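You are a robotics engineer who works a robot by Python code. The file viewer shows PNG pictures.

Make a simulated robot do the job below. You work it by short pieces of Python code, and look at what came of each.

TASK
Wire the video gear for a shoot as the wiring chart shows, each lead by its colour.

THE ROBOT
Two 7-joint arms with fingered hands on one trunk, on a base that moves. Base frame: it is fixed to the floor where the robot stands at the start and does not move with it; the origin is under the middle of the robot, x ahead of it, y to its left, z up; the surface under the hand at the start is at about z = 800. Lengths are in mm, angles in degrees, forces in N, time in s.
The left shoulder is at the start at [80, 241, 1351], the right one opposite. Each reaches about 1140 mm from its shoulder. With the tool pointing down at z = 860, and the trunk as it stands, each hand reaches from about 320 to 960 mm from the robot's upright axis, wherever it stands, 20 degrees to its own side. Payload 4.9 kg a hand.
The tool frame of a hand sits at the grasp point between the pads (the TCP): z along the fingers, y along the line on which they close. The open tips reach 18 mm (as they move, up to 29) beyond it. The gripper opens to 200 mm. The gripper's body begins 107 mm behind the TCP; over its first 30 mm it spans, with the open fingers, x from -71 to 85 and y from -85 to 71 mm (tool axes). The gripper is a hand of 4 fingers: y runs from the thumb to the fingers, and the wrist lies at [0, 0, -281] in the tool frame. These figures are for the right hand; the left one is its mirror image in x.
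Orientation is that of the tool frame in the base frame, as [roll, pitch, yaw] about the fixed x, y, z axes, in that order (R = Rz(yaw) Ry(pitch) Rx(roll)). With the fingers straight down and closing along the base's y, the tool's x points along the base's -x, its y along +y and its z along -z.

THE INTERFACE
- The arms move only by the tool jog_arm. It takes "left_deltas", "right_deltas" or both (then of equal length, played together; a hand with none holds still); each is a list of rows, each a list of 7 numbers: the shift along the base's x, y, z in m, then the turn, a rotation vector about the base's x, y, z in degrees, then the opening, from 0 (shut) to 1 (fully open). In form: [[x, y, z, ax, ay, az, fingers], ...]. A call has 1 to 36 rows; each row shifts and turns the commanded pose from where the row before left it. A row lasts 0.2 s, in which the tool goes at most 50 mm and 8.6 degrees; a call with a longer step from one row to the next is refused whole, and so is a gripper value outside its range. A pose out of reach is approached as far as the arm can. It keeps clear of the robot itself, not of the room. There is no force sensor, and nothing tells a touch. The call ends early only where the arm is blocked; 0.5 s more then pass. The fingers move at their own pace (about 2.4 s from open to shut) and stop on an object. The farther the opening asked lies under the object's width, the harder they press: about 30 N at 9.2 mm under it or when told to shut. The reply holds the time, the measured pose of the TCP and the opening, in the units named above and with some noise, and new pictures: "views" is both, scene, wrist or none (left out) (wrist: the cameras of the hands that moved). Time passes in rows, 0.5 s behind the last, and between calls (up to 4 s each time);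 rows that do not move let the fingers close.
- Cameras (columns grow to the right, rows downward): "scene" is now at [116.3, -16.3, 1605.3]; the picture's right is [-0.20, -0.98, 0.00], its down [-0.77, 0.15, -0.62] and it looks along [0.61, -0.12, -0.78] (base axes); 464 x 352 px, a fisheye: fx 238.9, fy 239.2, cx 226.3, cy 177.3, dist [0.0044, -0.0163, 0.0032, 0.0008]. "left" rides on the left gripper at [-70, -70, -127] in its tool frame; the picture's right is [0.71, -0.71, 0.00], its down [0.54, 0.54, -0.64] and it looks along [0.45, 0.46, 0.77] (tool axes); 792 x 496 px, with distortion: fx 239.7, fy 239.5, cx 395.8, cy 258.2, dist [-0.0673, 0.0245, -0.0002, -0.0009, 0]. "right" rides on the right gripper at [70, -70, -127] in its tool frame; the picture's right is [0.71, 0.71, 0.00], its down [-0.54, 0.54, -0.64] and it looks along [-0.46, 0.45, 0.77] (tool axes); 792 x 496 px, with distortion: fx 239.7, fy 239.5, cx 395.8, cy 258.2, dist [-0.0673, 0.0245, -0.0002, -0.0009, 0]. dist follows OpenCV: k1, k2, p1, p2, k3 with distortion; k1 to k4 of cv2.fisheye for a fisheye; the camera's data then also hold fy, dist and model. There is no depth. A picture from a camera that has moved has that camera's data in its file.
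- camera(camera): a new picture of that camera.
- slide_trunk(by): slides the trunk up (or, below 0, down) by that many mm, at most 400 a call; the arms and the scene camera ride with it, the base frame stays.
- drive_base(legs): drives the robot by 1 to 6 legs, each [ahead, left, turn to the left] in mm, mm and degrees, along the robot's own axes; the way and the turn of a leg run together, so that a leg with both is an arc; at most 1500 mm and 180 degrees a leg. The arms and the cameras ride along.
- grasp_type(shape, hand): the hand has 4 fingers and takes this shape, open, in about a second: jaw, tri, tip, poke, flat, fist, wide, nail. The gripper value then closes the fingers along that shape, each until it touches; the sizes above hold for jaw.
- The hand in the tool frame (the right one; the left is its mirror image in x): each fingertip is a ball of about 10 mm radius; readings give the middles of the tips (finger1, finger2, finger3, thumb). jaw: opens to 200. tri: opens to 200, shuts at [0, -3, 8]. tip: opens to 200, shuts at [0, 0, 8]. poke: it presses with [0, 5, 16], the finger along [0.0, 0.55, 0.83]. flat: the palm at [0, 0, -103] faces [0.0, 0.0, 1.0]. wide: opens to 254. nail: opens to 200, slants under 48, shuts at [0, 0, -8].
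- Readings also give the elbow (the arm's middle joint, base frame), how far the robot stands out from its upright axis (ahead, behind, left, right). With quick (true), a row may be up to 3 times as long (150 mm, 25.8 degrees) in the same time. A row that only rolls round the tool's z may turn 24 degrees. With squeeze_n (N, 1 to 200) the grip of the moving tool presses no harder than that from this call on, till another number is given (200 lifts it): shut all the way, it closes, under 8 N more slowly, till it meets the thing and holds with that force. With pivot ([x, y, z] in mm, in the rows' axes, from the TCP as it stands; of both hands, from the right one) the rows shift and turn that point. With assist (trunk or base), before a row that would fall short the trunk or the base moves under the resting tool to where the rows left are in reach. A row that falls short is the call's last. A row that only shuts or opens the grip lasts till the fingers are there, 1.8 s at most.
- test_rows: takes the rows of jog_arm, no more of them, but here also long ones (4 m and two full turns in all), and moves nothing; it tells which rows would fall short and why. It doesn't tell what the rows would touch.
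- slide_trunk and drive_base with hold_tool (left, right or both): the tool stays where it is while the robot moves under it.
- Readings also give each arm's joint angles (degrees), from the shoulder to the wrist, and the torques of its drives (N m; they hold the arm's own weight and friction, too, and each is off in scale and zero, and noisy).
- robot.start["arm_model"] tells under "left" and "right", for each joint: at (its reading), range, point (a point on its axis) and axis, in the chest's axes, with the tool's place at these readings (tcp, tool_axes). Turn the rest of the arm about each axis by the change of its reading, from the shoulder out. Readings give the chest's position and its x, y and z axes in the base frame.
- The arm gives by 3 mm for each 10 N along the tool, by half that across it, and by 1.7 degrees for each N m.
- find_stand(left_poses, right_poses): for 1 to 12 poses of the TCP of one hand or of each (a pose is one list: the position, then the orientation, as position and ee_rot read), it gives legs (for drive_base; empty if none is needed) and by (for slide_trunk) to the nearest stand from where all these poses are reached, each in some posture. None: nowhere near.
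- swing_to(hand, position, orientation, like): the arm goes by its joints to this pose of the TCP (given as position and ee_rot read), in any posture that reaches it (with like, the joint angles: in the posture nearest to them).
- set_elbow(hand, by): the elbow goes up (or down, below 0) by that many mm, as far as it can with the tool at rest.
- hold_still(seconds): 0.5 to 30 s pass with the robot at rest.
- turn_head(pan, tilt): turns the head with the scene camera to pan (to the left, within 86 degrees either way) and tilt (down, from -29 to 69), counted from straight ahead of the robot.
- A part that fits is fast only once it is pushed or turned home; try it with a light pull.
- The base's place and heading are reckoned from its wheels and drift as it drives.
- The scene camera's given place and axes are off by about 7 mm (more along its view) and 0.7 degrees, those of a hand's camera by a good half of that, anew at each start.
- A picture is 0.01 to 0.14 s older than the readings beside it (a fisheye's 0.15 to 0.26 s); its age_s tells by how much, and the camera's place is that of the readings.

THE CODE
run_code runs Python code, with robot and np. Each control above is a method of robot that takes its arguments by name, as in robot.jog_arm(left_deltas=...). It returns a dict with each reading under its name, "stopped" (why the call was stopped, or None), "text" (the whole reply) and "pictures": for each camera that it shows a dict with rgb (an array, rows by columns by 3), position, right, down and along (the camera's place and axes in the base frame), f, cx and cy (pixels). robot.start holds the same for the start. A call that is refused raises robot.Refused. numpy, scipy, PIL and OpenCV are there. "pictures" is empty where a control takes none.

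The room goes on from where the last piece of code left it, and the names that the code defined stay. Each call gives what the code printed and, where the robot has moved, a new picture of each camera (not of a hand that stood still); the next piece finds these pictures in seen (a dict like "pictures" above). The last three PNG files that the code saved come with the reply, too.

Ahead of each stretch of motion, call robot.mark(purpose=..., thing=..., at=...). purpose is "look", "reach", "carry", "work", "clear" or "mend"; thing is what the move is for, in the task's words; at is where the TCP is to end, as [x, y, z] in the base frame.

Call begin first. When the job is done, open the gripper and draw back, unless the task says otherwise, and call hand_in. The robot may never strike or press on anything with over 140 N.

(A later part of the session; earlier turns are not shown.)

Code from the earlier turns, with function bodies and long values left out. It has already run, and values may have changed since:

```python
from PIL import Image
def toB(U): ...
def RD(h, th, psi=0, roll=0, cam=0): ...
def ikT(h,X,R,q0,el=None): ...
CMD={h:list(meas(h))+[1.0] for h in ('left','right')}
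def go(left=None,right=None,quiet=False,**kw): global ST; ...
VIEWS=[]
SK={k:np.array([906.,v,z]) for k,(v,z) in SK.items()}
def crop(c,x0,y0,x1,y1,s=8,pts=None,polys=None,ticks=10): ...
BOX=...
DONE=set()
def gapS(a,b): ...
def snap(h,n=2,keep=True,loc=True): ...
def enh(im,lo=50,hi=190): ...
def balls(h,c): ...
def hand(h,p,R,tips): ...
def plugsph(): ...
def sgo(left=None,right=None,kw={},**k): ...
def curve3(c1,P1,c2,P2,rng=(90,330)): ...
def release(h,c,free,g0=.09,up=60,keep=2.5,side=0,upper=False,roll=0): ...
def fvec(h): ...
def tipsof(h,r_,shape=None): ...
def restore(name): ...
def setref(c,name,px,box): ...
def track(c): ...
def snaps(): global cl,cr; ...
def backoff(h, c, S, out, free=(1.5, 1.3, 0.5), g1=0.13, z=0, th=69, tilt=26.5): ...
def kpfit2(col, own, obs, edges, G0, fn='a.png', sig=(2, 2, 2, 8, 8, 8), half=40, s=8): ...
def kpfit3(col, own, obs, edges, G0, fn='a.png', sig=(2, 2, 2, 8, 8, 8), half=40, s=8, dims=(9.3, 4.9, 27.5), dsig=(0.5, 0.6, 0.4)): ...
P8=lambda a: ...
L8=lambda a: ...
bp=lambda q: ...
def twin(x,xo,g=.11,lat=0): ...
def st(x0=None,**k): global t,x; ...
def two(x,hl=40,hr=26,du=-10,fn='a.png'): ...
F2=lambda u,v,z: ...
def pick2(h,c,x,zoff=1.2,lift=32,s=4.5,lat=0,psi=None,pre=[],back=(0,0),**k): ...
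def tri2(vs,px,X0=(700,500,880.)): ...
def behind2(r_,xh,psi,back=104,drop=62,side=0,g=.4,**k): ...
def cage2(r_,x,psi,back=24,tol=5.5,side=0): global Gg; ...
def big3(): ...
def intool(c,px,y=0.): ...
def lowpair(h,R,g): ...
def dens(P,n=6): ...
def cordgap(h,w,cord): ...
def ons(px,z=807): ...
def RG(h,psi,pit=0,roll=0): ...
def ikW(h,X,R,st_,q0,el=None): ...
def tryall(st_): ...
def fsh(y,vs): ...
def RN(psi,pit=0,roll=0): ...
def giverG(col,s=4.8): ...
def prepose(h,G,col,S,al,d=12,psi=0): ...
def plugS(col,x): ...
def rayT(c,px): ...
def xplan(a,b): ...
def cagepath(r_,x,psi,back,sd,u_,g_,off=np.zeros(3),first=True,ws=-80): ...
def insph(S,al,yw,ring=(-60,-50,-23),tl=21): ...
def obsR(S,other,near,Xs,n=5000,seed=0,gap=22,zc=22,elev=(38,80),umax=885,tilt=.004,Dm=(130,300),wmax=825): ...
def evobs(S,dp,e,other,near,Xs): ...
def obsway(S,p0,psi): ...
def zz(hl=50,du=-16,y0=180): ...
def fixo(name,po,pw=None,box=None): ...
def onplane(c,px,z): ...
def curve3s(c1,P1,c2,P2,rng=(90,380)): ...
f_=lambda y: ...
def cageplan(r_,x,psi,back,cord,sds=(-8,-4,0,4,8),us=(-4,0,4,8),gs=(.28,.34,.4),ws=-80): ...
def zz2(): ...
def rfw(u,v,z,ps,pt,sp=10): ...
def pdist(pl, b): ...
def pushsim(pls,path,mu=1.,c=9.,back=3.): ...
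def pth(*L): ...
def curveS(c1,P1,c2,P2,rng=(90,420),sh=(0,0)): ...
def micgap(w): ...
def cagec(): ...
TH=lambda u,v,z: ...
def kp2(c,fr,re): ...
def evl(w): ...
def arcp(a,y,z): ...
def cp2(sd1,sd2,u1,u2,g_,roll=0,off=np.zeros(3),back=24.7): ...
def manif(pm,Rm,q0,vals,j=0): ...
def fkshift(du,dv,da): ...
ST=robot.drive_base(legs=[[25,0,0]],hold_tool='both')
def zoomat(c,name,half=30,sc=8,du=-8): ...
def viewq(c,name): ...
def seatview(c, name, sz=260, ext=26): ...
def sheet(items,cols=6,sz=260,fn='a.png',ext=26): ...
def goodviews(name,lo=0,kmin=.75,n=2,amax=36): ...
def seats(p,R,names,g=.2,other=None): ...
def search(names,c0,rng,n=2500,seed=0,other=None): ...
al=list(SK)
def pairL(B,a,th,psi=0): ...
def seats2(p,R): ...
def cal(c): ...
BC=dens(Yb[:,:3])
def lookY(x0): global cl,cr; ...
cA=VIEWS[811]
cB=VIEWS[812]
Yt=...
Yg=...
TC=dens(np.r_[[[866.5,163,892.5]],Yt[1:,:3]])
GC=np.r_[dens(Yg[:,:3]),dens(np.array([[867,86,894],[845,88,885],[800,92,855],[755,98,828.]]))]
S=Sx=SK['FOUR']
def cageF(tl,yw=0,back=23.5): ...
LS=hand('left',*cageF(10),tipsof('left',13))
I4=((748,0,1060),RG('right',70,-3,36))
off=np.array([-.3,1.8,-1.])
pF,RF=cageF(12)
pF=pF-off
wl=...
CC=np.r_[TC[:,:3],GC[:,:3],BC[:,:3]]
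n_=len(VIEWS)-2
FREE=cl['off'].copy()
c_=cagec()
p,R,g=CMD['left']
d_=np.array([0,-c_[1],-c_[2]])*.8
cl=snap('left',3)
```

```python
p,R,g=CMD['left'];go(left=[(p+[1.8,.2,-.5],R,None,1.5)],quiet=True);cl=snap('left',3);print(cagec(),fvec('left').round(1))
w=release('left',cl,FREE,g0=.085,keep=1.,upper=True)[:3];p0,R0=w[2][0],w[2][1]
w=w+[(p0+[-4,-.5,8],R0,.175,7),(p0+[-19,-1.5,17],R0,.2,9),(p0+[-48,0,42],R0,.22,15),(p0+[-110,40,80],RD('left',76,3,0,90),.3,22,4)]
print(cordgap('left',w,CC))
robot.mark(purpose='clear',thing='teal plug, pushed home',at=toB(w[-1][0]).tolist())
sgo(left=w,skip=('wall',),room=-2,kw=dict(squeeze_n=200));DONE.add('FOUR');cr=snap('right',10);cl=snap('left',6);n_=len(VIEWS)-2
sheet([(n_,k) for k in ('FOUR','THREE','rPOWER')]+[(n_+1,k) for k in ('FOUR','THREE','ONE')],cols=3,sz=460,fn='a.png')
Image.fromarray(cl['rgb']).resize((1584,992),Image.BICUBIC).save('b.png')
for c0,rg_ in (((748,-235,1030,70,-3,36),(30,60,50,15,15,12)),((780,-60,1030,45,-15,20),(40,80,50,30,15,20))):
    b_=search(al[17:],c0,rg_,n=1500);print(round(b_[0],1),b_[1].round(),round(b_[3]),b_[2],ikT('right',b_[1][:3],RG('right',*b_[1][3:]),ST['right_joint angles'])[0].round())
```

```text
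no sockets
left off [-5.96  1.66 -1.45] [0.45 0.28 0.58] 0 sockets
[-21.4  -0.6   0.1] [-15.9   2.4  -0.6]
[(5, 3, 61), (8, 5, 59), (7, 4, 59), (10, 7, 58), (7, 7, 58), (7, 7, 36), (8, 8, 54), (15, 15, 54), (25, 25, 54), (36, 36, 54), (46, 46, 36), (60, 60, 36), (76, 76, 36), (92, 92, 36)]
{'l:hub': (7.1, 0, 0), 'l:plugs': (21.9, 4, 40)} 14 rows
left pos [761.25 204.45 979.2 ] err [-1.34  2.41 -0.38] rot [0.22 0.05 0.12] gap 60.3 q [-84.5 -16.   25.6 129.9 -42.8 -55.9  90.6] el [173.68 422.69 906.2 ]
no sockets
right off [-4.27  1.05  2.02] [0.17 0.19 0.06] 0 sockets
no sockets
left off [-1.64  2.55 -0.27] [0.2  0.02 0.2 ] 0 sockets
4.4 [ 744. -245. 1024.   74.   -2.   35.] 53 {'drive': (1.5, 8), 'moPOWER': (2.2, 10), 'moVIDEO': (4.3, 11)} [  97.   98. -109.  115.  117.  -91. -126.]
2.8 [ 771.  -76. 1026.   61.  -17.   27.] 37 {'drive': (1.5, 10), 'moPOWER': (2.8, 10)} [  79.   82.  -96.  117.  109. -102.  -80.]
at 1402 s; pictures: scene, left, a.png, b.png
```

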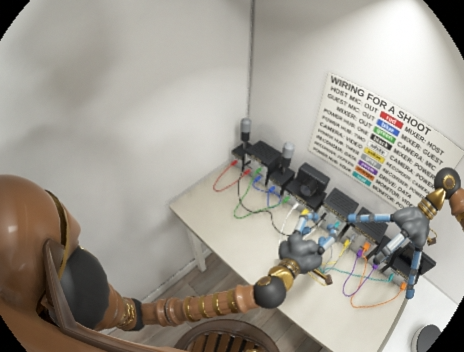

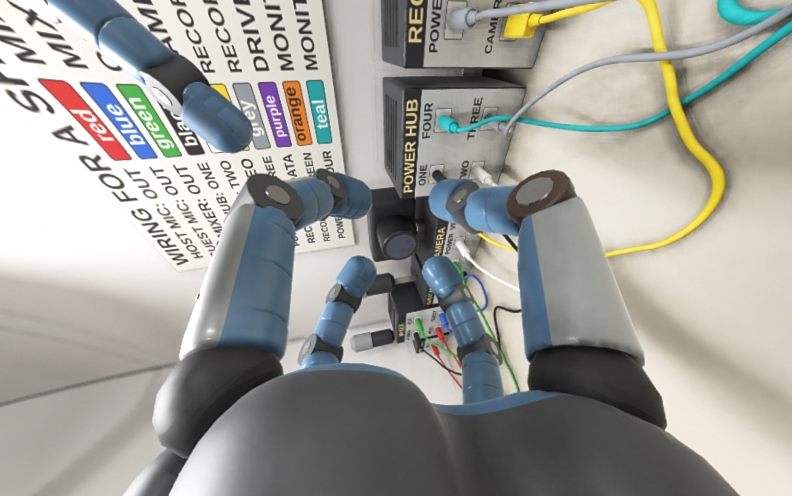

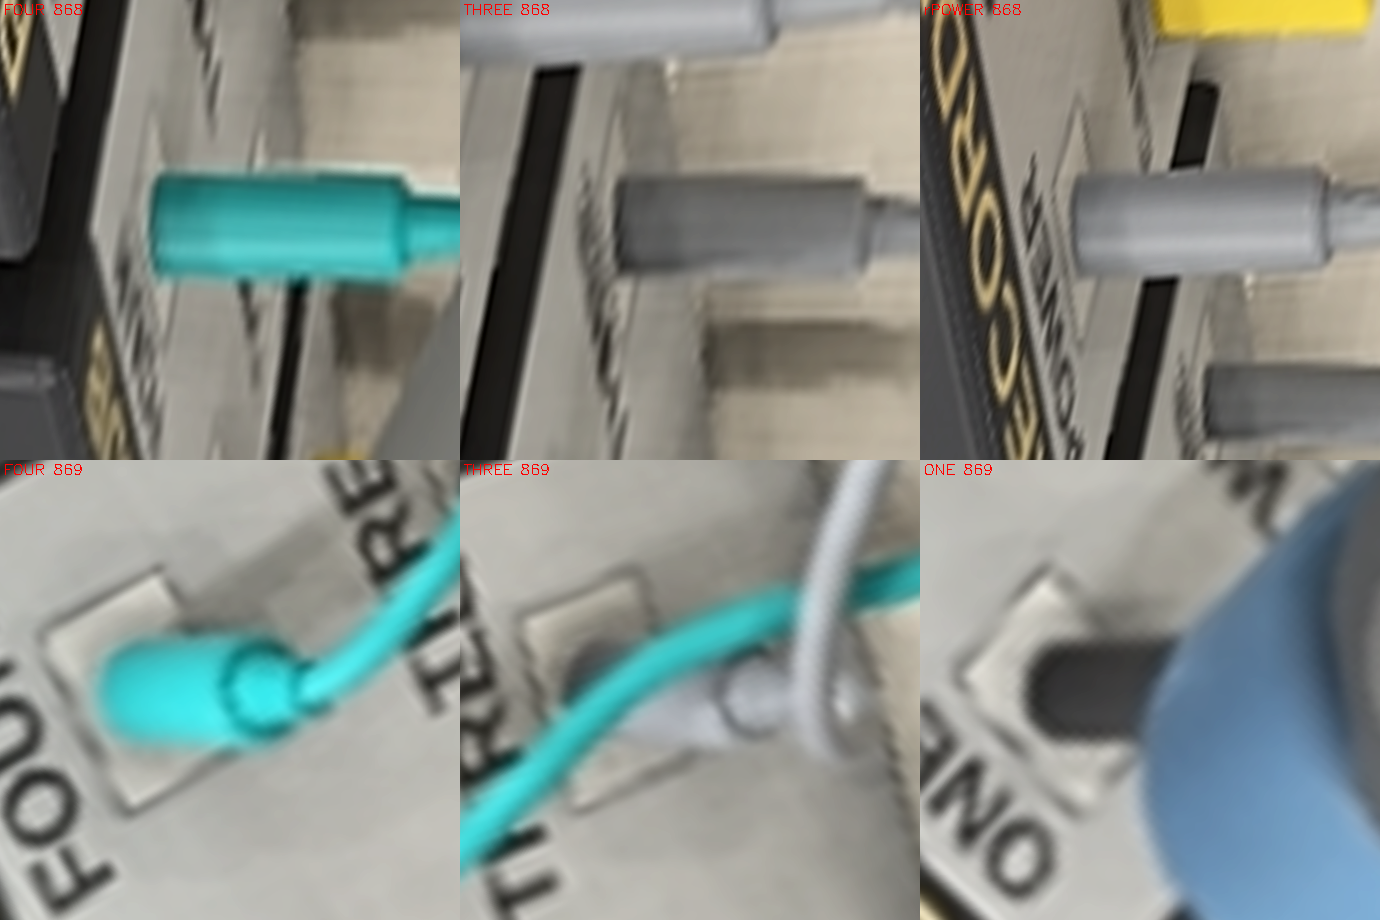

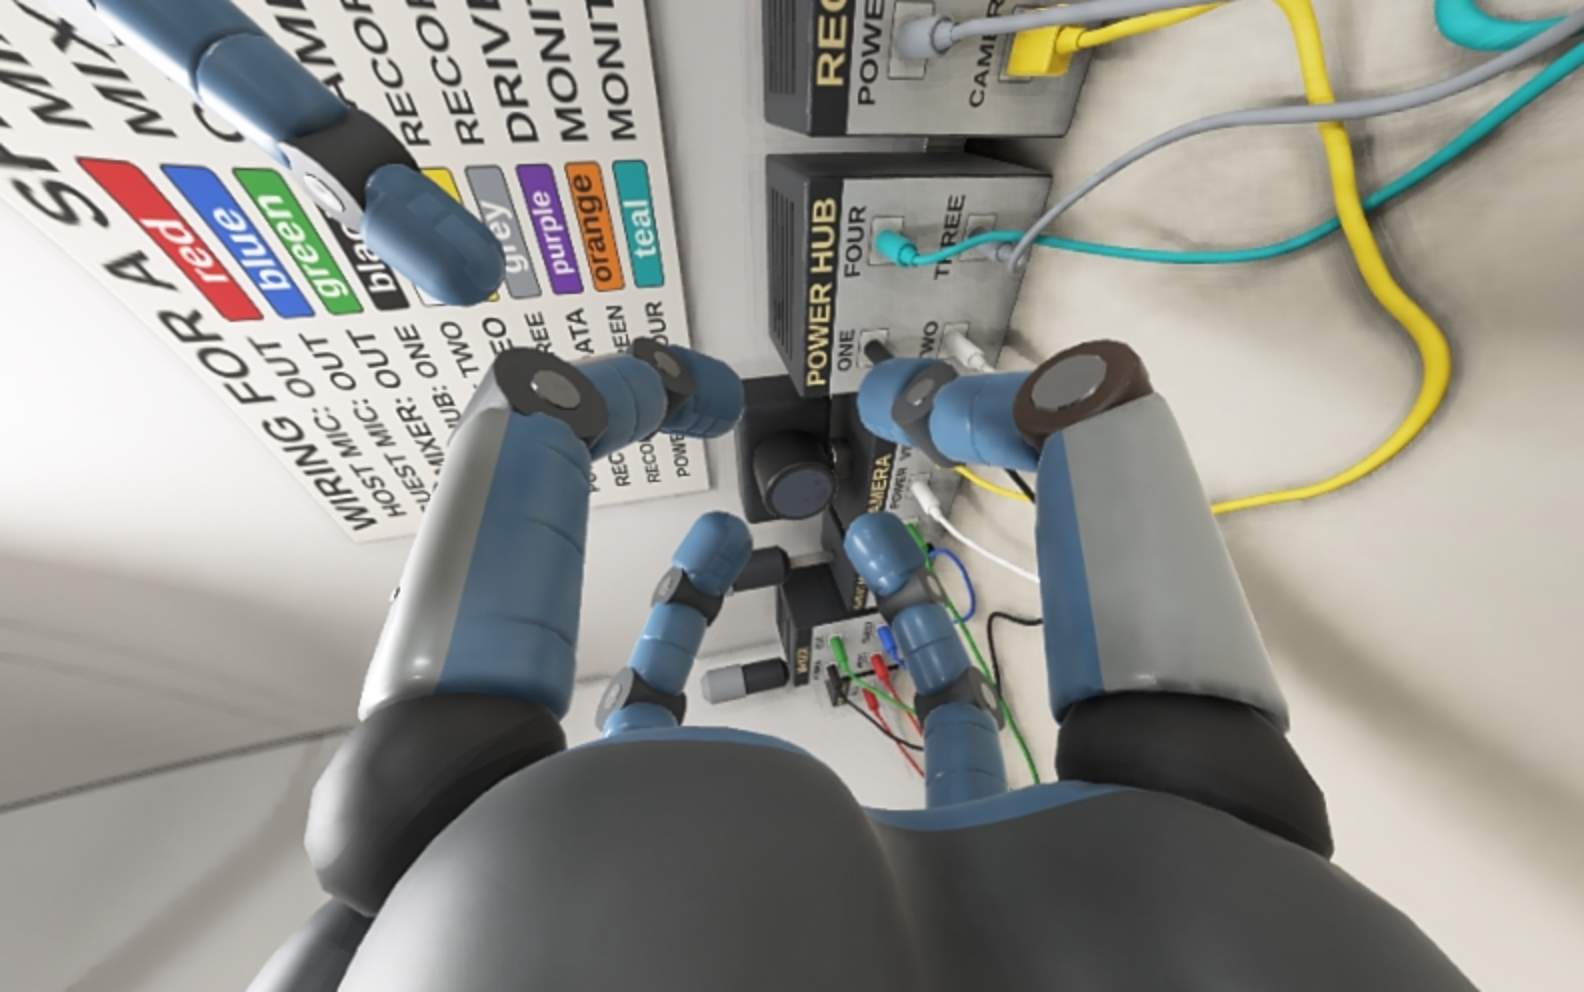

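```python
for sd_,(c0,rg_) in enumerate((((770,-130,1010,45,-12,15),(45,90,60,30,18,25)),((780,-100,1000,15,-15,0),(45,110,60,30,15,25)),((760,-180,1020,55,0,25),(40,80,60,25,20,20)),((780,-60,1000,20,-15,-5),(45,70,60,40,15,25)))):
    b_=search(al[17:],c0,rg_,n=2500,seed=sd_);print(round(b_[0],1),b_[1].round(),round(b_[3]),b_[2],ikT('right',b_[1][:3],RG('right',*b_[1][3:]),ST['right_joint angles'])[0].round())
print({k:BOX[k] for k in ('mon','screen','cab','kettle','drive')},np.array(robot.start['arm_model']['right']['range']))
```

```text
2.9 [ 769. -131. 1000.   55.  -14.   22.] 52 {'moPOWER': (1.5, 14), 'moVIDEO': (2.6, 15)} [  87.   84. -100.  121.  103.  -97.  -82.]
2.7 [749. -88. 990.  43. -19.  15.] 43 {'moPOWER': (1.5, 22), 'moVIDEO': (2.8, 22)} [  83.   78.  -98.  125.   98. -101.  -60.]
4.2 [ 746. -212. 1021.   76.   -9.   29.] 67 {'drive': (1.5, 9), 'moPOWER': (2.2, 10), 'moVIDEO': (3.9, 11)} [  94.   92. -103.  120.  108.  -97. -112.]
2.7 [759. -83. 997.  44. -23.  15.] 36 {'moPOWER': (1.5, 19), 'moVIDEO': (2.7, 18)} [  80.   80.  -98.  122.  101. -102.  -60.]
{'mon': (905.1, 1001.5, -248.7, -109.7, 800, 886), 'screen': (946.5, 1001.5, -252.7, -105.7, 886, 995), 'cab': (571.5, 1051.5, -1502.7, -287.7, 0, 812), 'kettle': (661.5, 891.5, -582.7, -397.7, 800, 900), 'drive': (905.1, 1001.5, -93.7, -25.7, 800, 886)} [[-107.  107.]
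 [ -66.  124.]
 [-147.  147.]
 [   2.  147.]
 [-164.  164.]
 [-115.  115.]
 [-172.  172.]]
at 1402 s; pictures: none, as the robot has not moved
```

```python
I5=((746,-218,1021),RG('right',74,-8,30));print(seats(np.array(I5[0],float),I5[1],al)[0])
wl=[((700,250,1010),RD('left',74,6,0,90),.55,20,4),((610,320,1030),RD('left',72,10,0,90),1.,20,4)]
robot.mark(purpose='look',thing='seats of the plugs at the drive and the monitor',at=toB(np.array(I5[0],float)).tolist())
sgo(right=[(*I5,None,24)],left=wl,skip=('wall',),v=True);print('short' in ST['text']);cr=snap('right',10);n_=len(VIEWS)-1
sheet([(n_,k) for k in ('drive','moPOWER','moVIDEO')],cols=3,sz=520,fn='a.png');Image.fromarray(cr['rgb']).resize((1584,992),Image.BICUBIC).save('b.png')
```

```text
{'moPOWER': (2.1, 10), 'moVIDEO': (3.7, 11)}
{} 11 rows
left [-84. -35.  -3. 132. -49. -57.  80.   0.] [-47. -17.  26. 147. -39. -51.  90.  35.]
right [  78.   76.  -93.  119.  102. -113. -109.    0.] [  97.   77.  -90.  120.  114. -101.  -88.    0.]
Traceback (most recent call last):
  File "code781", line 4, in <module>
    sgo(right=[(*I5,None,24)],left=wl,skip=('wall',),v=True);print('short' in ST['text']);cr=snap('right',10);n_=len(VIEWS)-1
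    ~~~^^^^^^^^^^^^^^^^^^^^^^^^^^^^^^^^^^^^^^^^^^^^^^^^^^^^^
  File "code151", line 35, in sgo
    safe(left,right,**k);return go(left=left,right=right,**kw)
    ~~~~^^^^^^^^^^^^^^^^
  File "code151", line 33, in safe
    if bad: raise RuntimeError(str(bad))
            ^^^^^^^^^^^^^^^^^^^^^^^^^^^^
RuntimeError: {'reach': 'left hand would fall short: row 8, 9, 10, 11 (row 8: joint 4 at its end (1 is at the shoulder); short by 5.0 mm and 0.0 degrees; the last pose is in reach with the trunk moved by 100.0 mm; with assist the robot looks for a place from which the rows are in reach)\nleft fingertips at the last pose, as '}
at 1402 s; pictures: scene
```

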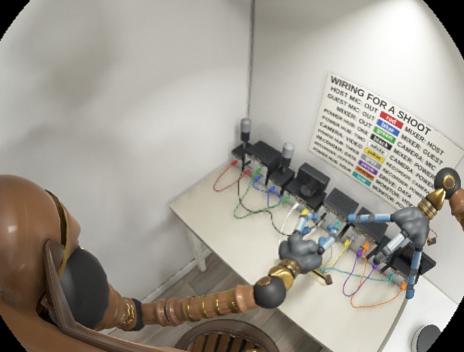

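```python
I5=((746,-208,1026),RG('right',76,-9,29));print(seats(np.array(I5[0],float),I5[1],al)[0])
wl=[((715,255,1000),RD('left',74,6,0,90),.55,20,4),((660,350,1005),RD('left',72,8,0,90),1.,18,4)]
robot.mark(purpose='look',thing='seats of the plugs at the drive and the monitor',at=toB(np.array(I5[0],float)).tolist())
sgo(right=[(*I5,None,24)],left=wl,skip=('wall',),v=True);print('short' in ST['text']);cr=snap('right',10);n_=len(VIEWS)-1
sheet([(n_,k) for k in ('drive','moPOWER','moVIDEO')],cols=3,sz=520,fn='a.png');Image.fromarray(cr['rgb']).resize((1584,992),Image.BICUBIC).save('b.png')
```

```text
{'drive': (1.5, 9), 'moPOWER': (2.2, 10)}
{} 11 rows
left [-84. -30.  -0. 132. -41. -57.  64.   0.] [-32. -17.  26. 147. -20. -47.  90.   1.]
right [  78.   76.  -93.  120.  102. -114. -107.    0.] [  95.   77.  -90.  121.  114. -101.  -88.    0.]
Traceback (most recent call last):
  File "code782", line 4, in <module>
    sgo(right=[(*I5,None,24)],left=wl,skip=('wall',),v=True);print('short' in ST['text']);cr=snap('right',10);n_=len(VIEWS)-1
    ~~~^^^^^^^^^^^^^^^^^^^^^^^^^^^^^^^^^^^^^^^^^^^^^^^^^^^^^
  File "code151", line 35, in sgo
    safe(left,right,**k);return go(left=left,right=right,**kw)
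    ~~~~^^^^^^^^^^^^^^^^
  File "code151", line 33, in safe
    if bad: raise RuntimeError(str(bad))
            ^^^^^^^^^^^^^^^^^^^^^^^^^^^^
RuntimeError: {'reach': 'left hand would fall short: row 11 (row 11: joint 4 at its end (1 is at the shoulder); short by 9.0 mm and 0.0 degrees; the last pose is in reach with the trunk moved by 50.0 mm; with assist the robot looks for a place from which the rows are in reach)\nleft fingertips at the last pose, as now bent ('}
at 1402 s; pictures: scene
```

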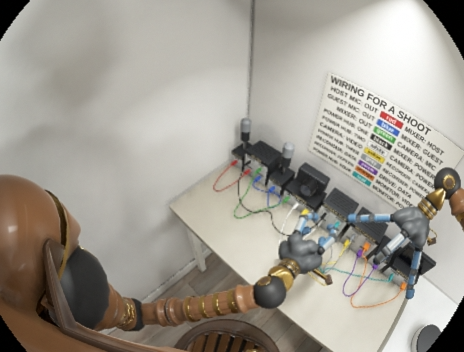

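```python
I5=((746,-213,1024),RG('right',76,-9,29));print(seats(np.array(I5[0],float),I5[1],al)[0])
wl=[((715,250,982),RD('left',80,5,0,90),.55,20,4),((660,320,980),RD('left',84,6,0,90),1.,18,4)]
robot.mark(purpose='look',thing='seats of the plugs at the drive and the monitor',at=toB(np.array(I5[0],float)).tolist())
sgo(right=[(*I5,None,24)],left=wl,skip=('wall',),v=True);print('short' in ST['text']);cr=snap('right',10);n_=len(VIEWS)-1
sheet([(n_,k) for k in ('drive','moPOWER','moVIDEO')],cols=3,sz=520,fn='a.png');Image.fromarray(cr['rgb']).resize((1584,992),Image.BICUBIC).save('b.png')
```

```text
{'drive': (1.5, 9), 'moPOWER': (2.1, 10), 'moVIDEO': (3.8, 11)}
{} 10 rows
left [-81. -35.  -0. 131. -49. -54.  88.   0.] [-39. -17.  23. 138. -43. -27.  92.   0.]
right [  78.   76.  -93.  120.  101. -114. -108.    0.] [  96.   77.  -90.  121.  114. -101.  -88.    0.]
left pos [659.12 319.42 978.7 ] err [-0.88 -0.58 -1.3 ] rot [0.27 0.09 0.5 ] gap 200.0 q [-78.4 -39.8  18.4 138.  -61.8 -49.5 116.9] el [ 57.48 553.36 982.2 ]
right pos [ 741.8  -212.28 1024.1 ] err [-4.2   0.72  0.1 ] rot [0.46 0.19 0.05] gap 39.2 q [  94.4   93.6 -103.9  121.3  109.   -95.9 -113.3] el [ 603.46 -498.33 1370.7 ]
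False
no sockets
right off [-4.32  0.56 -0.71] [0.44 0.23 0.09] 0 sockets
at 1405 s; pictures: scene, right, left, a.png, b.png
```

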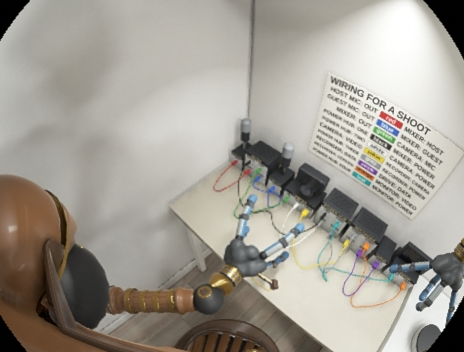

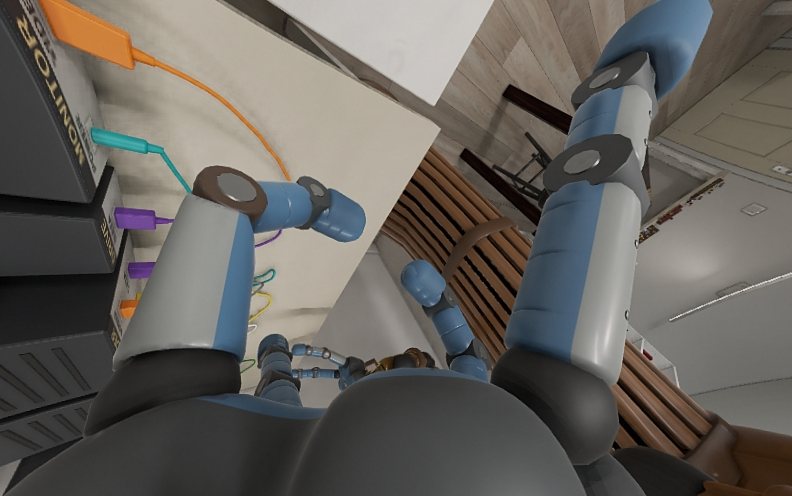

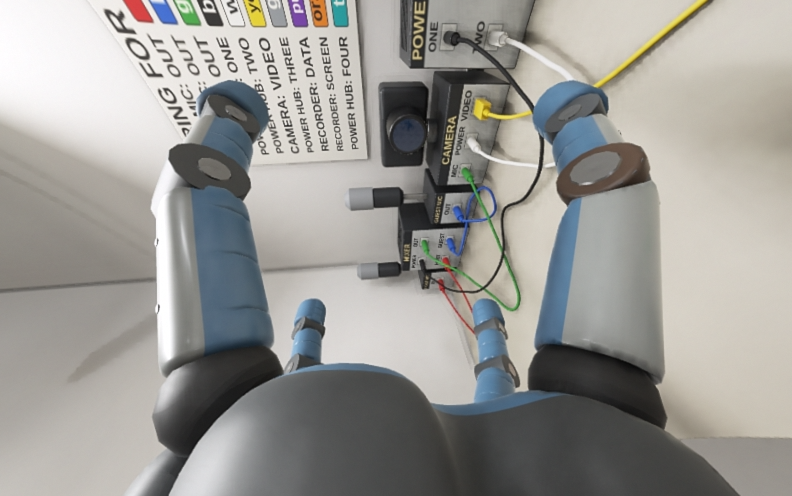

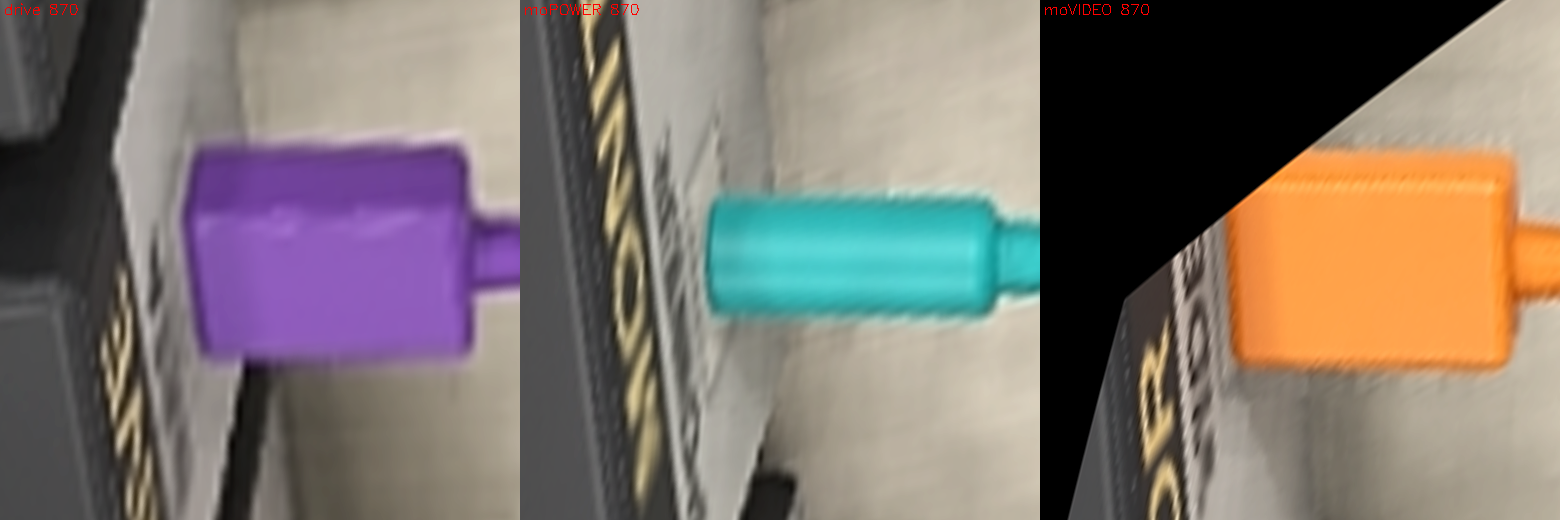

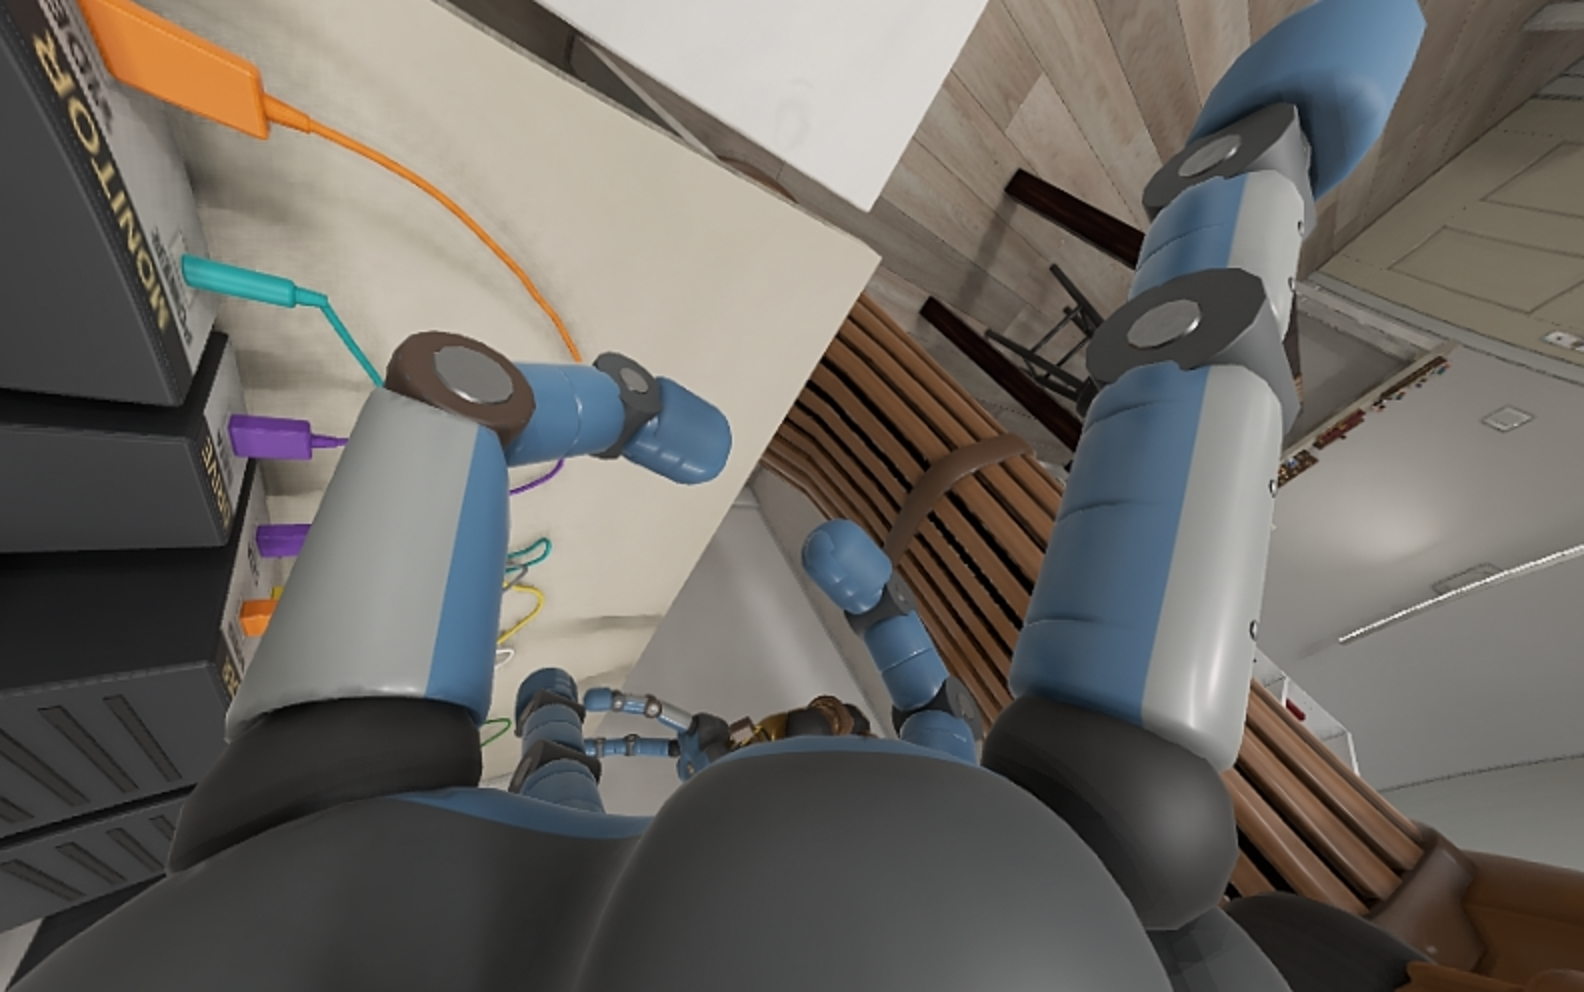

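```python
wr=[((700,-240,1030),RG('right',68,-9,25),.6,14,4),((655,-270,1035),RG('right',60,-8,22),1.,14,4)]
robot.mark(purpose='clear',thing='video gear, wired',at=toB(np.array(wr[-1][0],float)).tolist())
sgo(right=wr,v=True);print('short' in ST['text'],ST['right_finger_gap'],ST['left_finger_gap'])
cs=snap('scene',12);Image.fromarray(enh(crop(cs,190,55,464,330,5),20,245)).save('a.png');cl=snap('left',6);cr=snap('right',6)
Image.fromarray(cr['rgb']).resize((1584,992),Image.BICUBIC).save('b.png');Image.fromarray(enh(crop(cal(cl),330,0,620,330,4),0,230)).save('c.png')
```

```text
{} 8 rows
right [  96.   94. -116.  122.  106.  -95. -114.    0.] [ 107.  117. -102.  134.  114.  -69. -107.    1.]
right pos [ 652.68 -270.17 1034.8 ] err [-2.32 -0.17 -0.2 ] rot [ 0.22 -0.01  0.09] gap 189.6 q [ 106.7  120.3 -118.4  135.   116.1  -65.  -116.1] el [ 503.07 -480.91 1561.1 ]
False 189.6 200.0
no sockets
left off [-0.84 -1.24 -1.28] [0.24 0.17 0.42] 0 sockets
no sockets
right off [-2.59 -0.73 -0.44] [ 0.22  0.04 -0.06] 0 sockets
at 1407 s; pictures: scene, right, a.png, b.png, c.png
```

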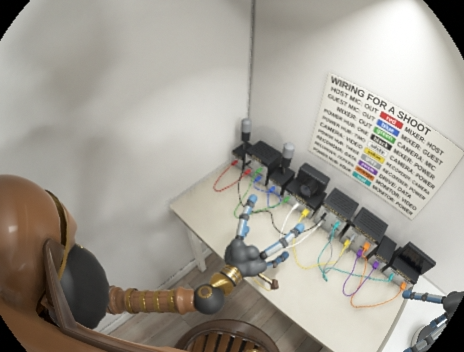

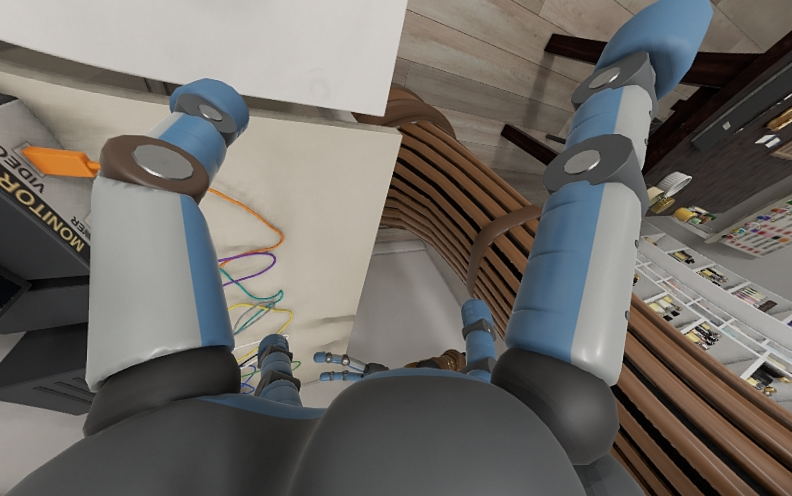

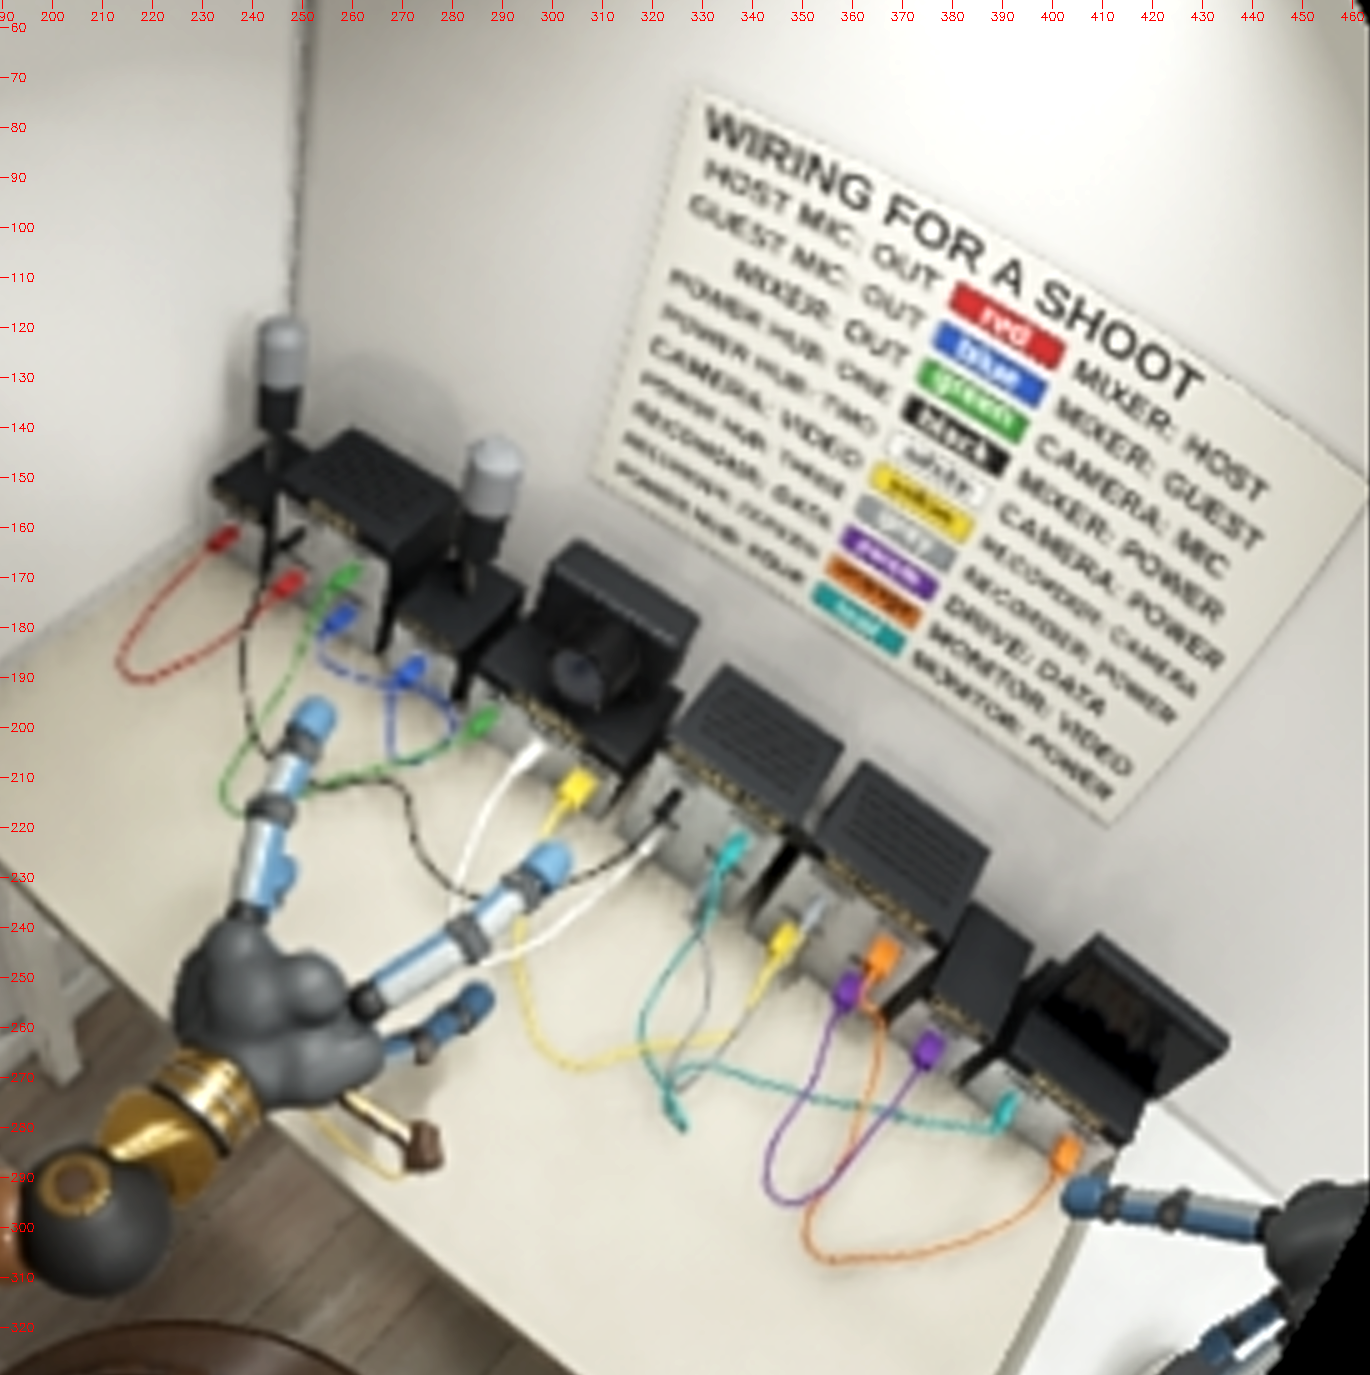

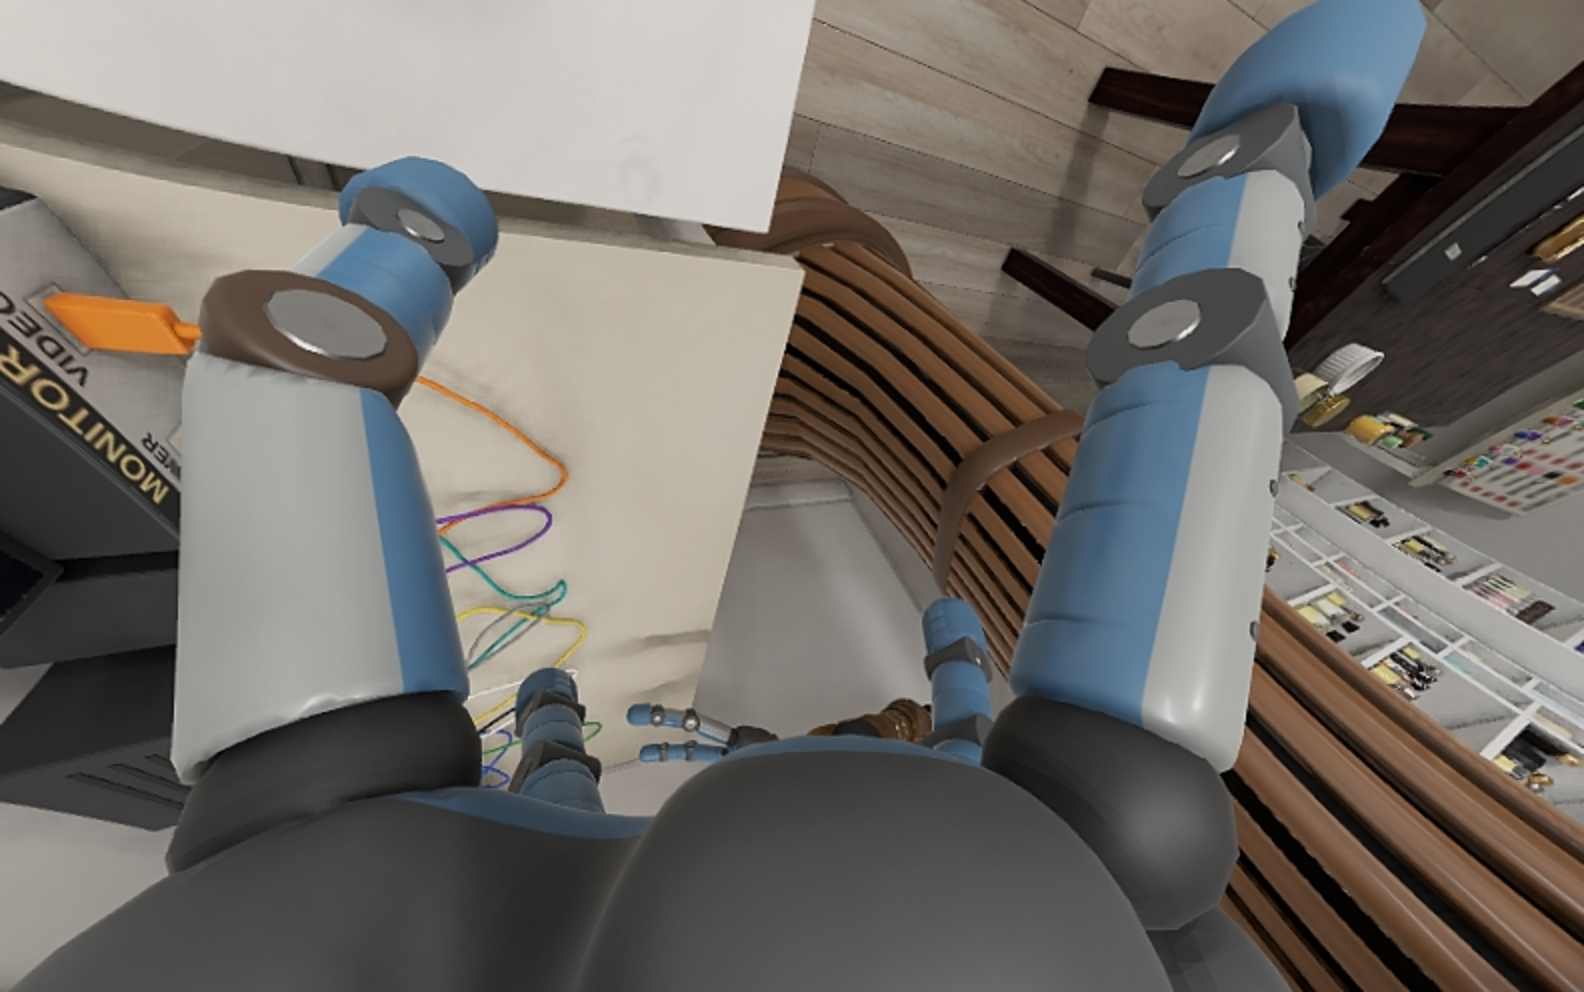

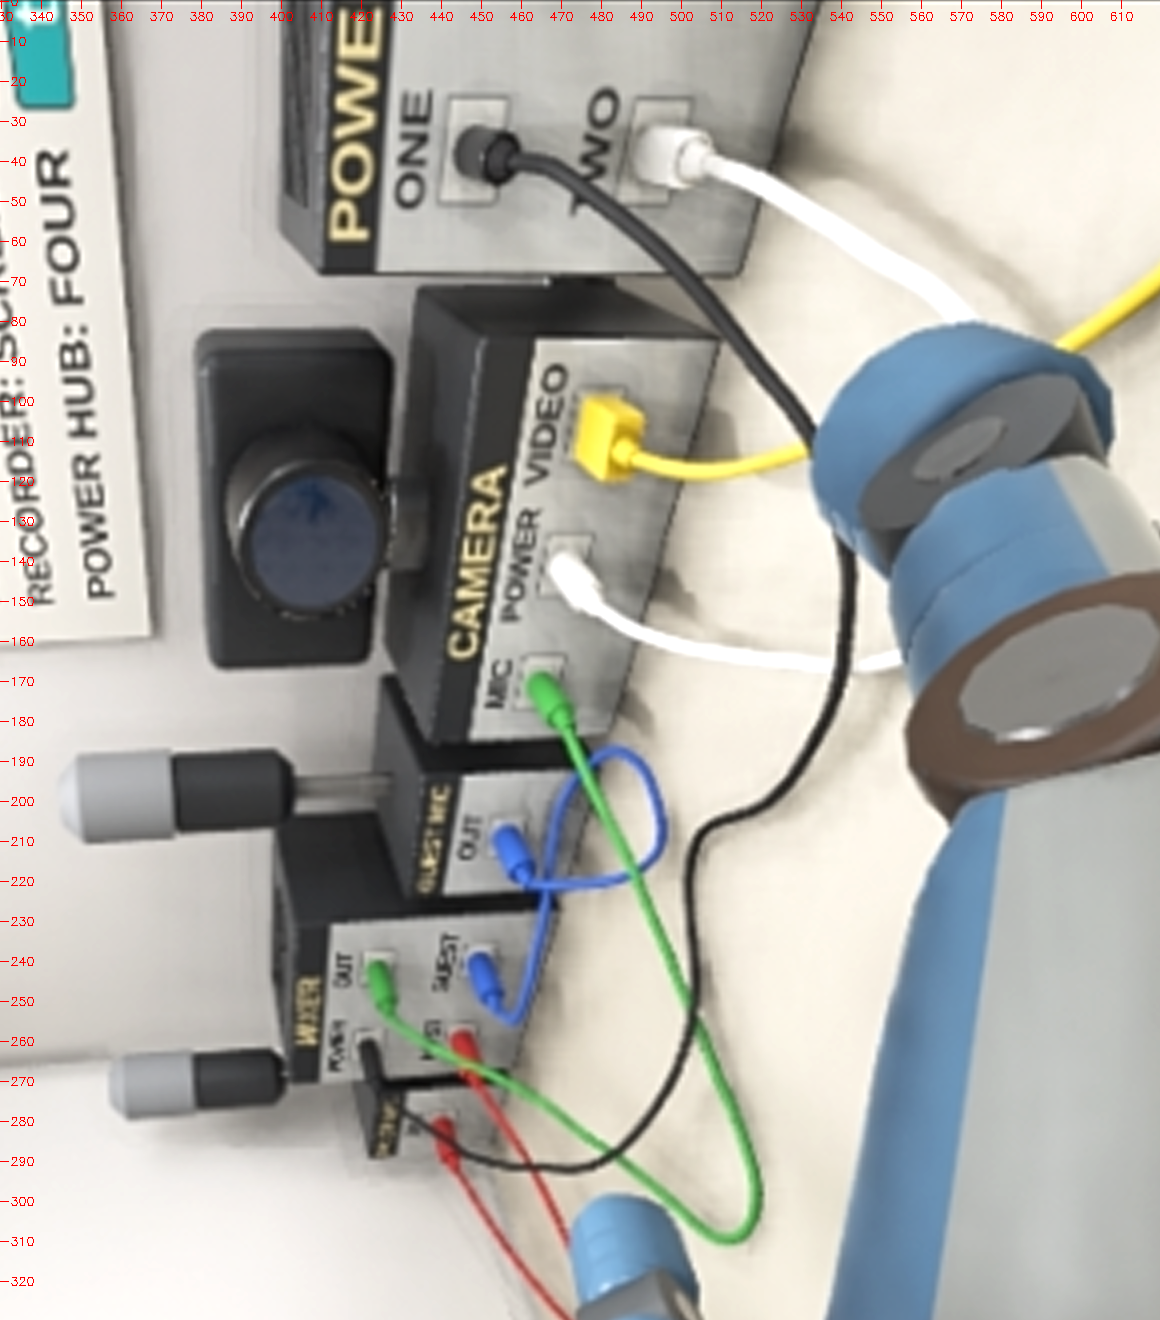

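Request:
hand_in()

```text
Handed in.
```

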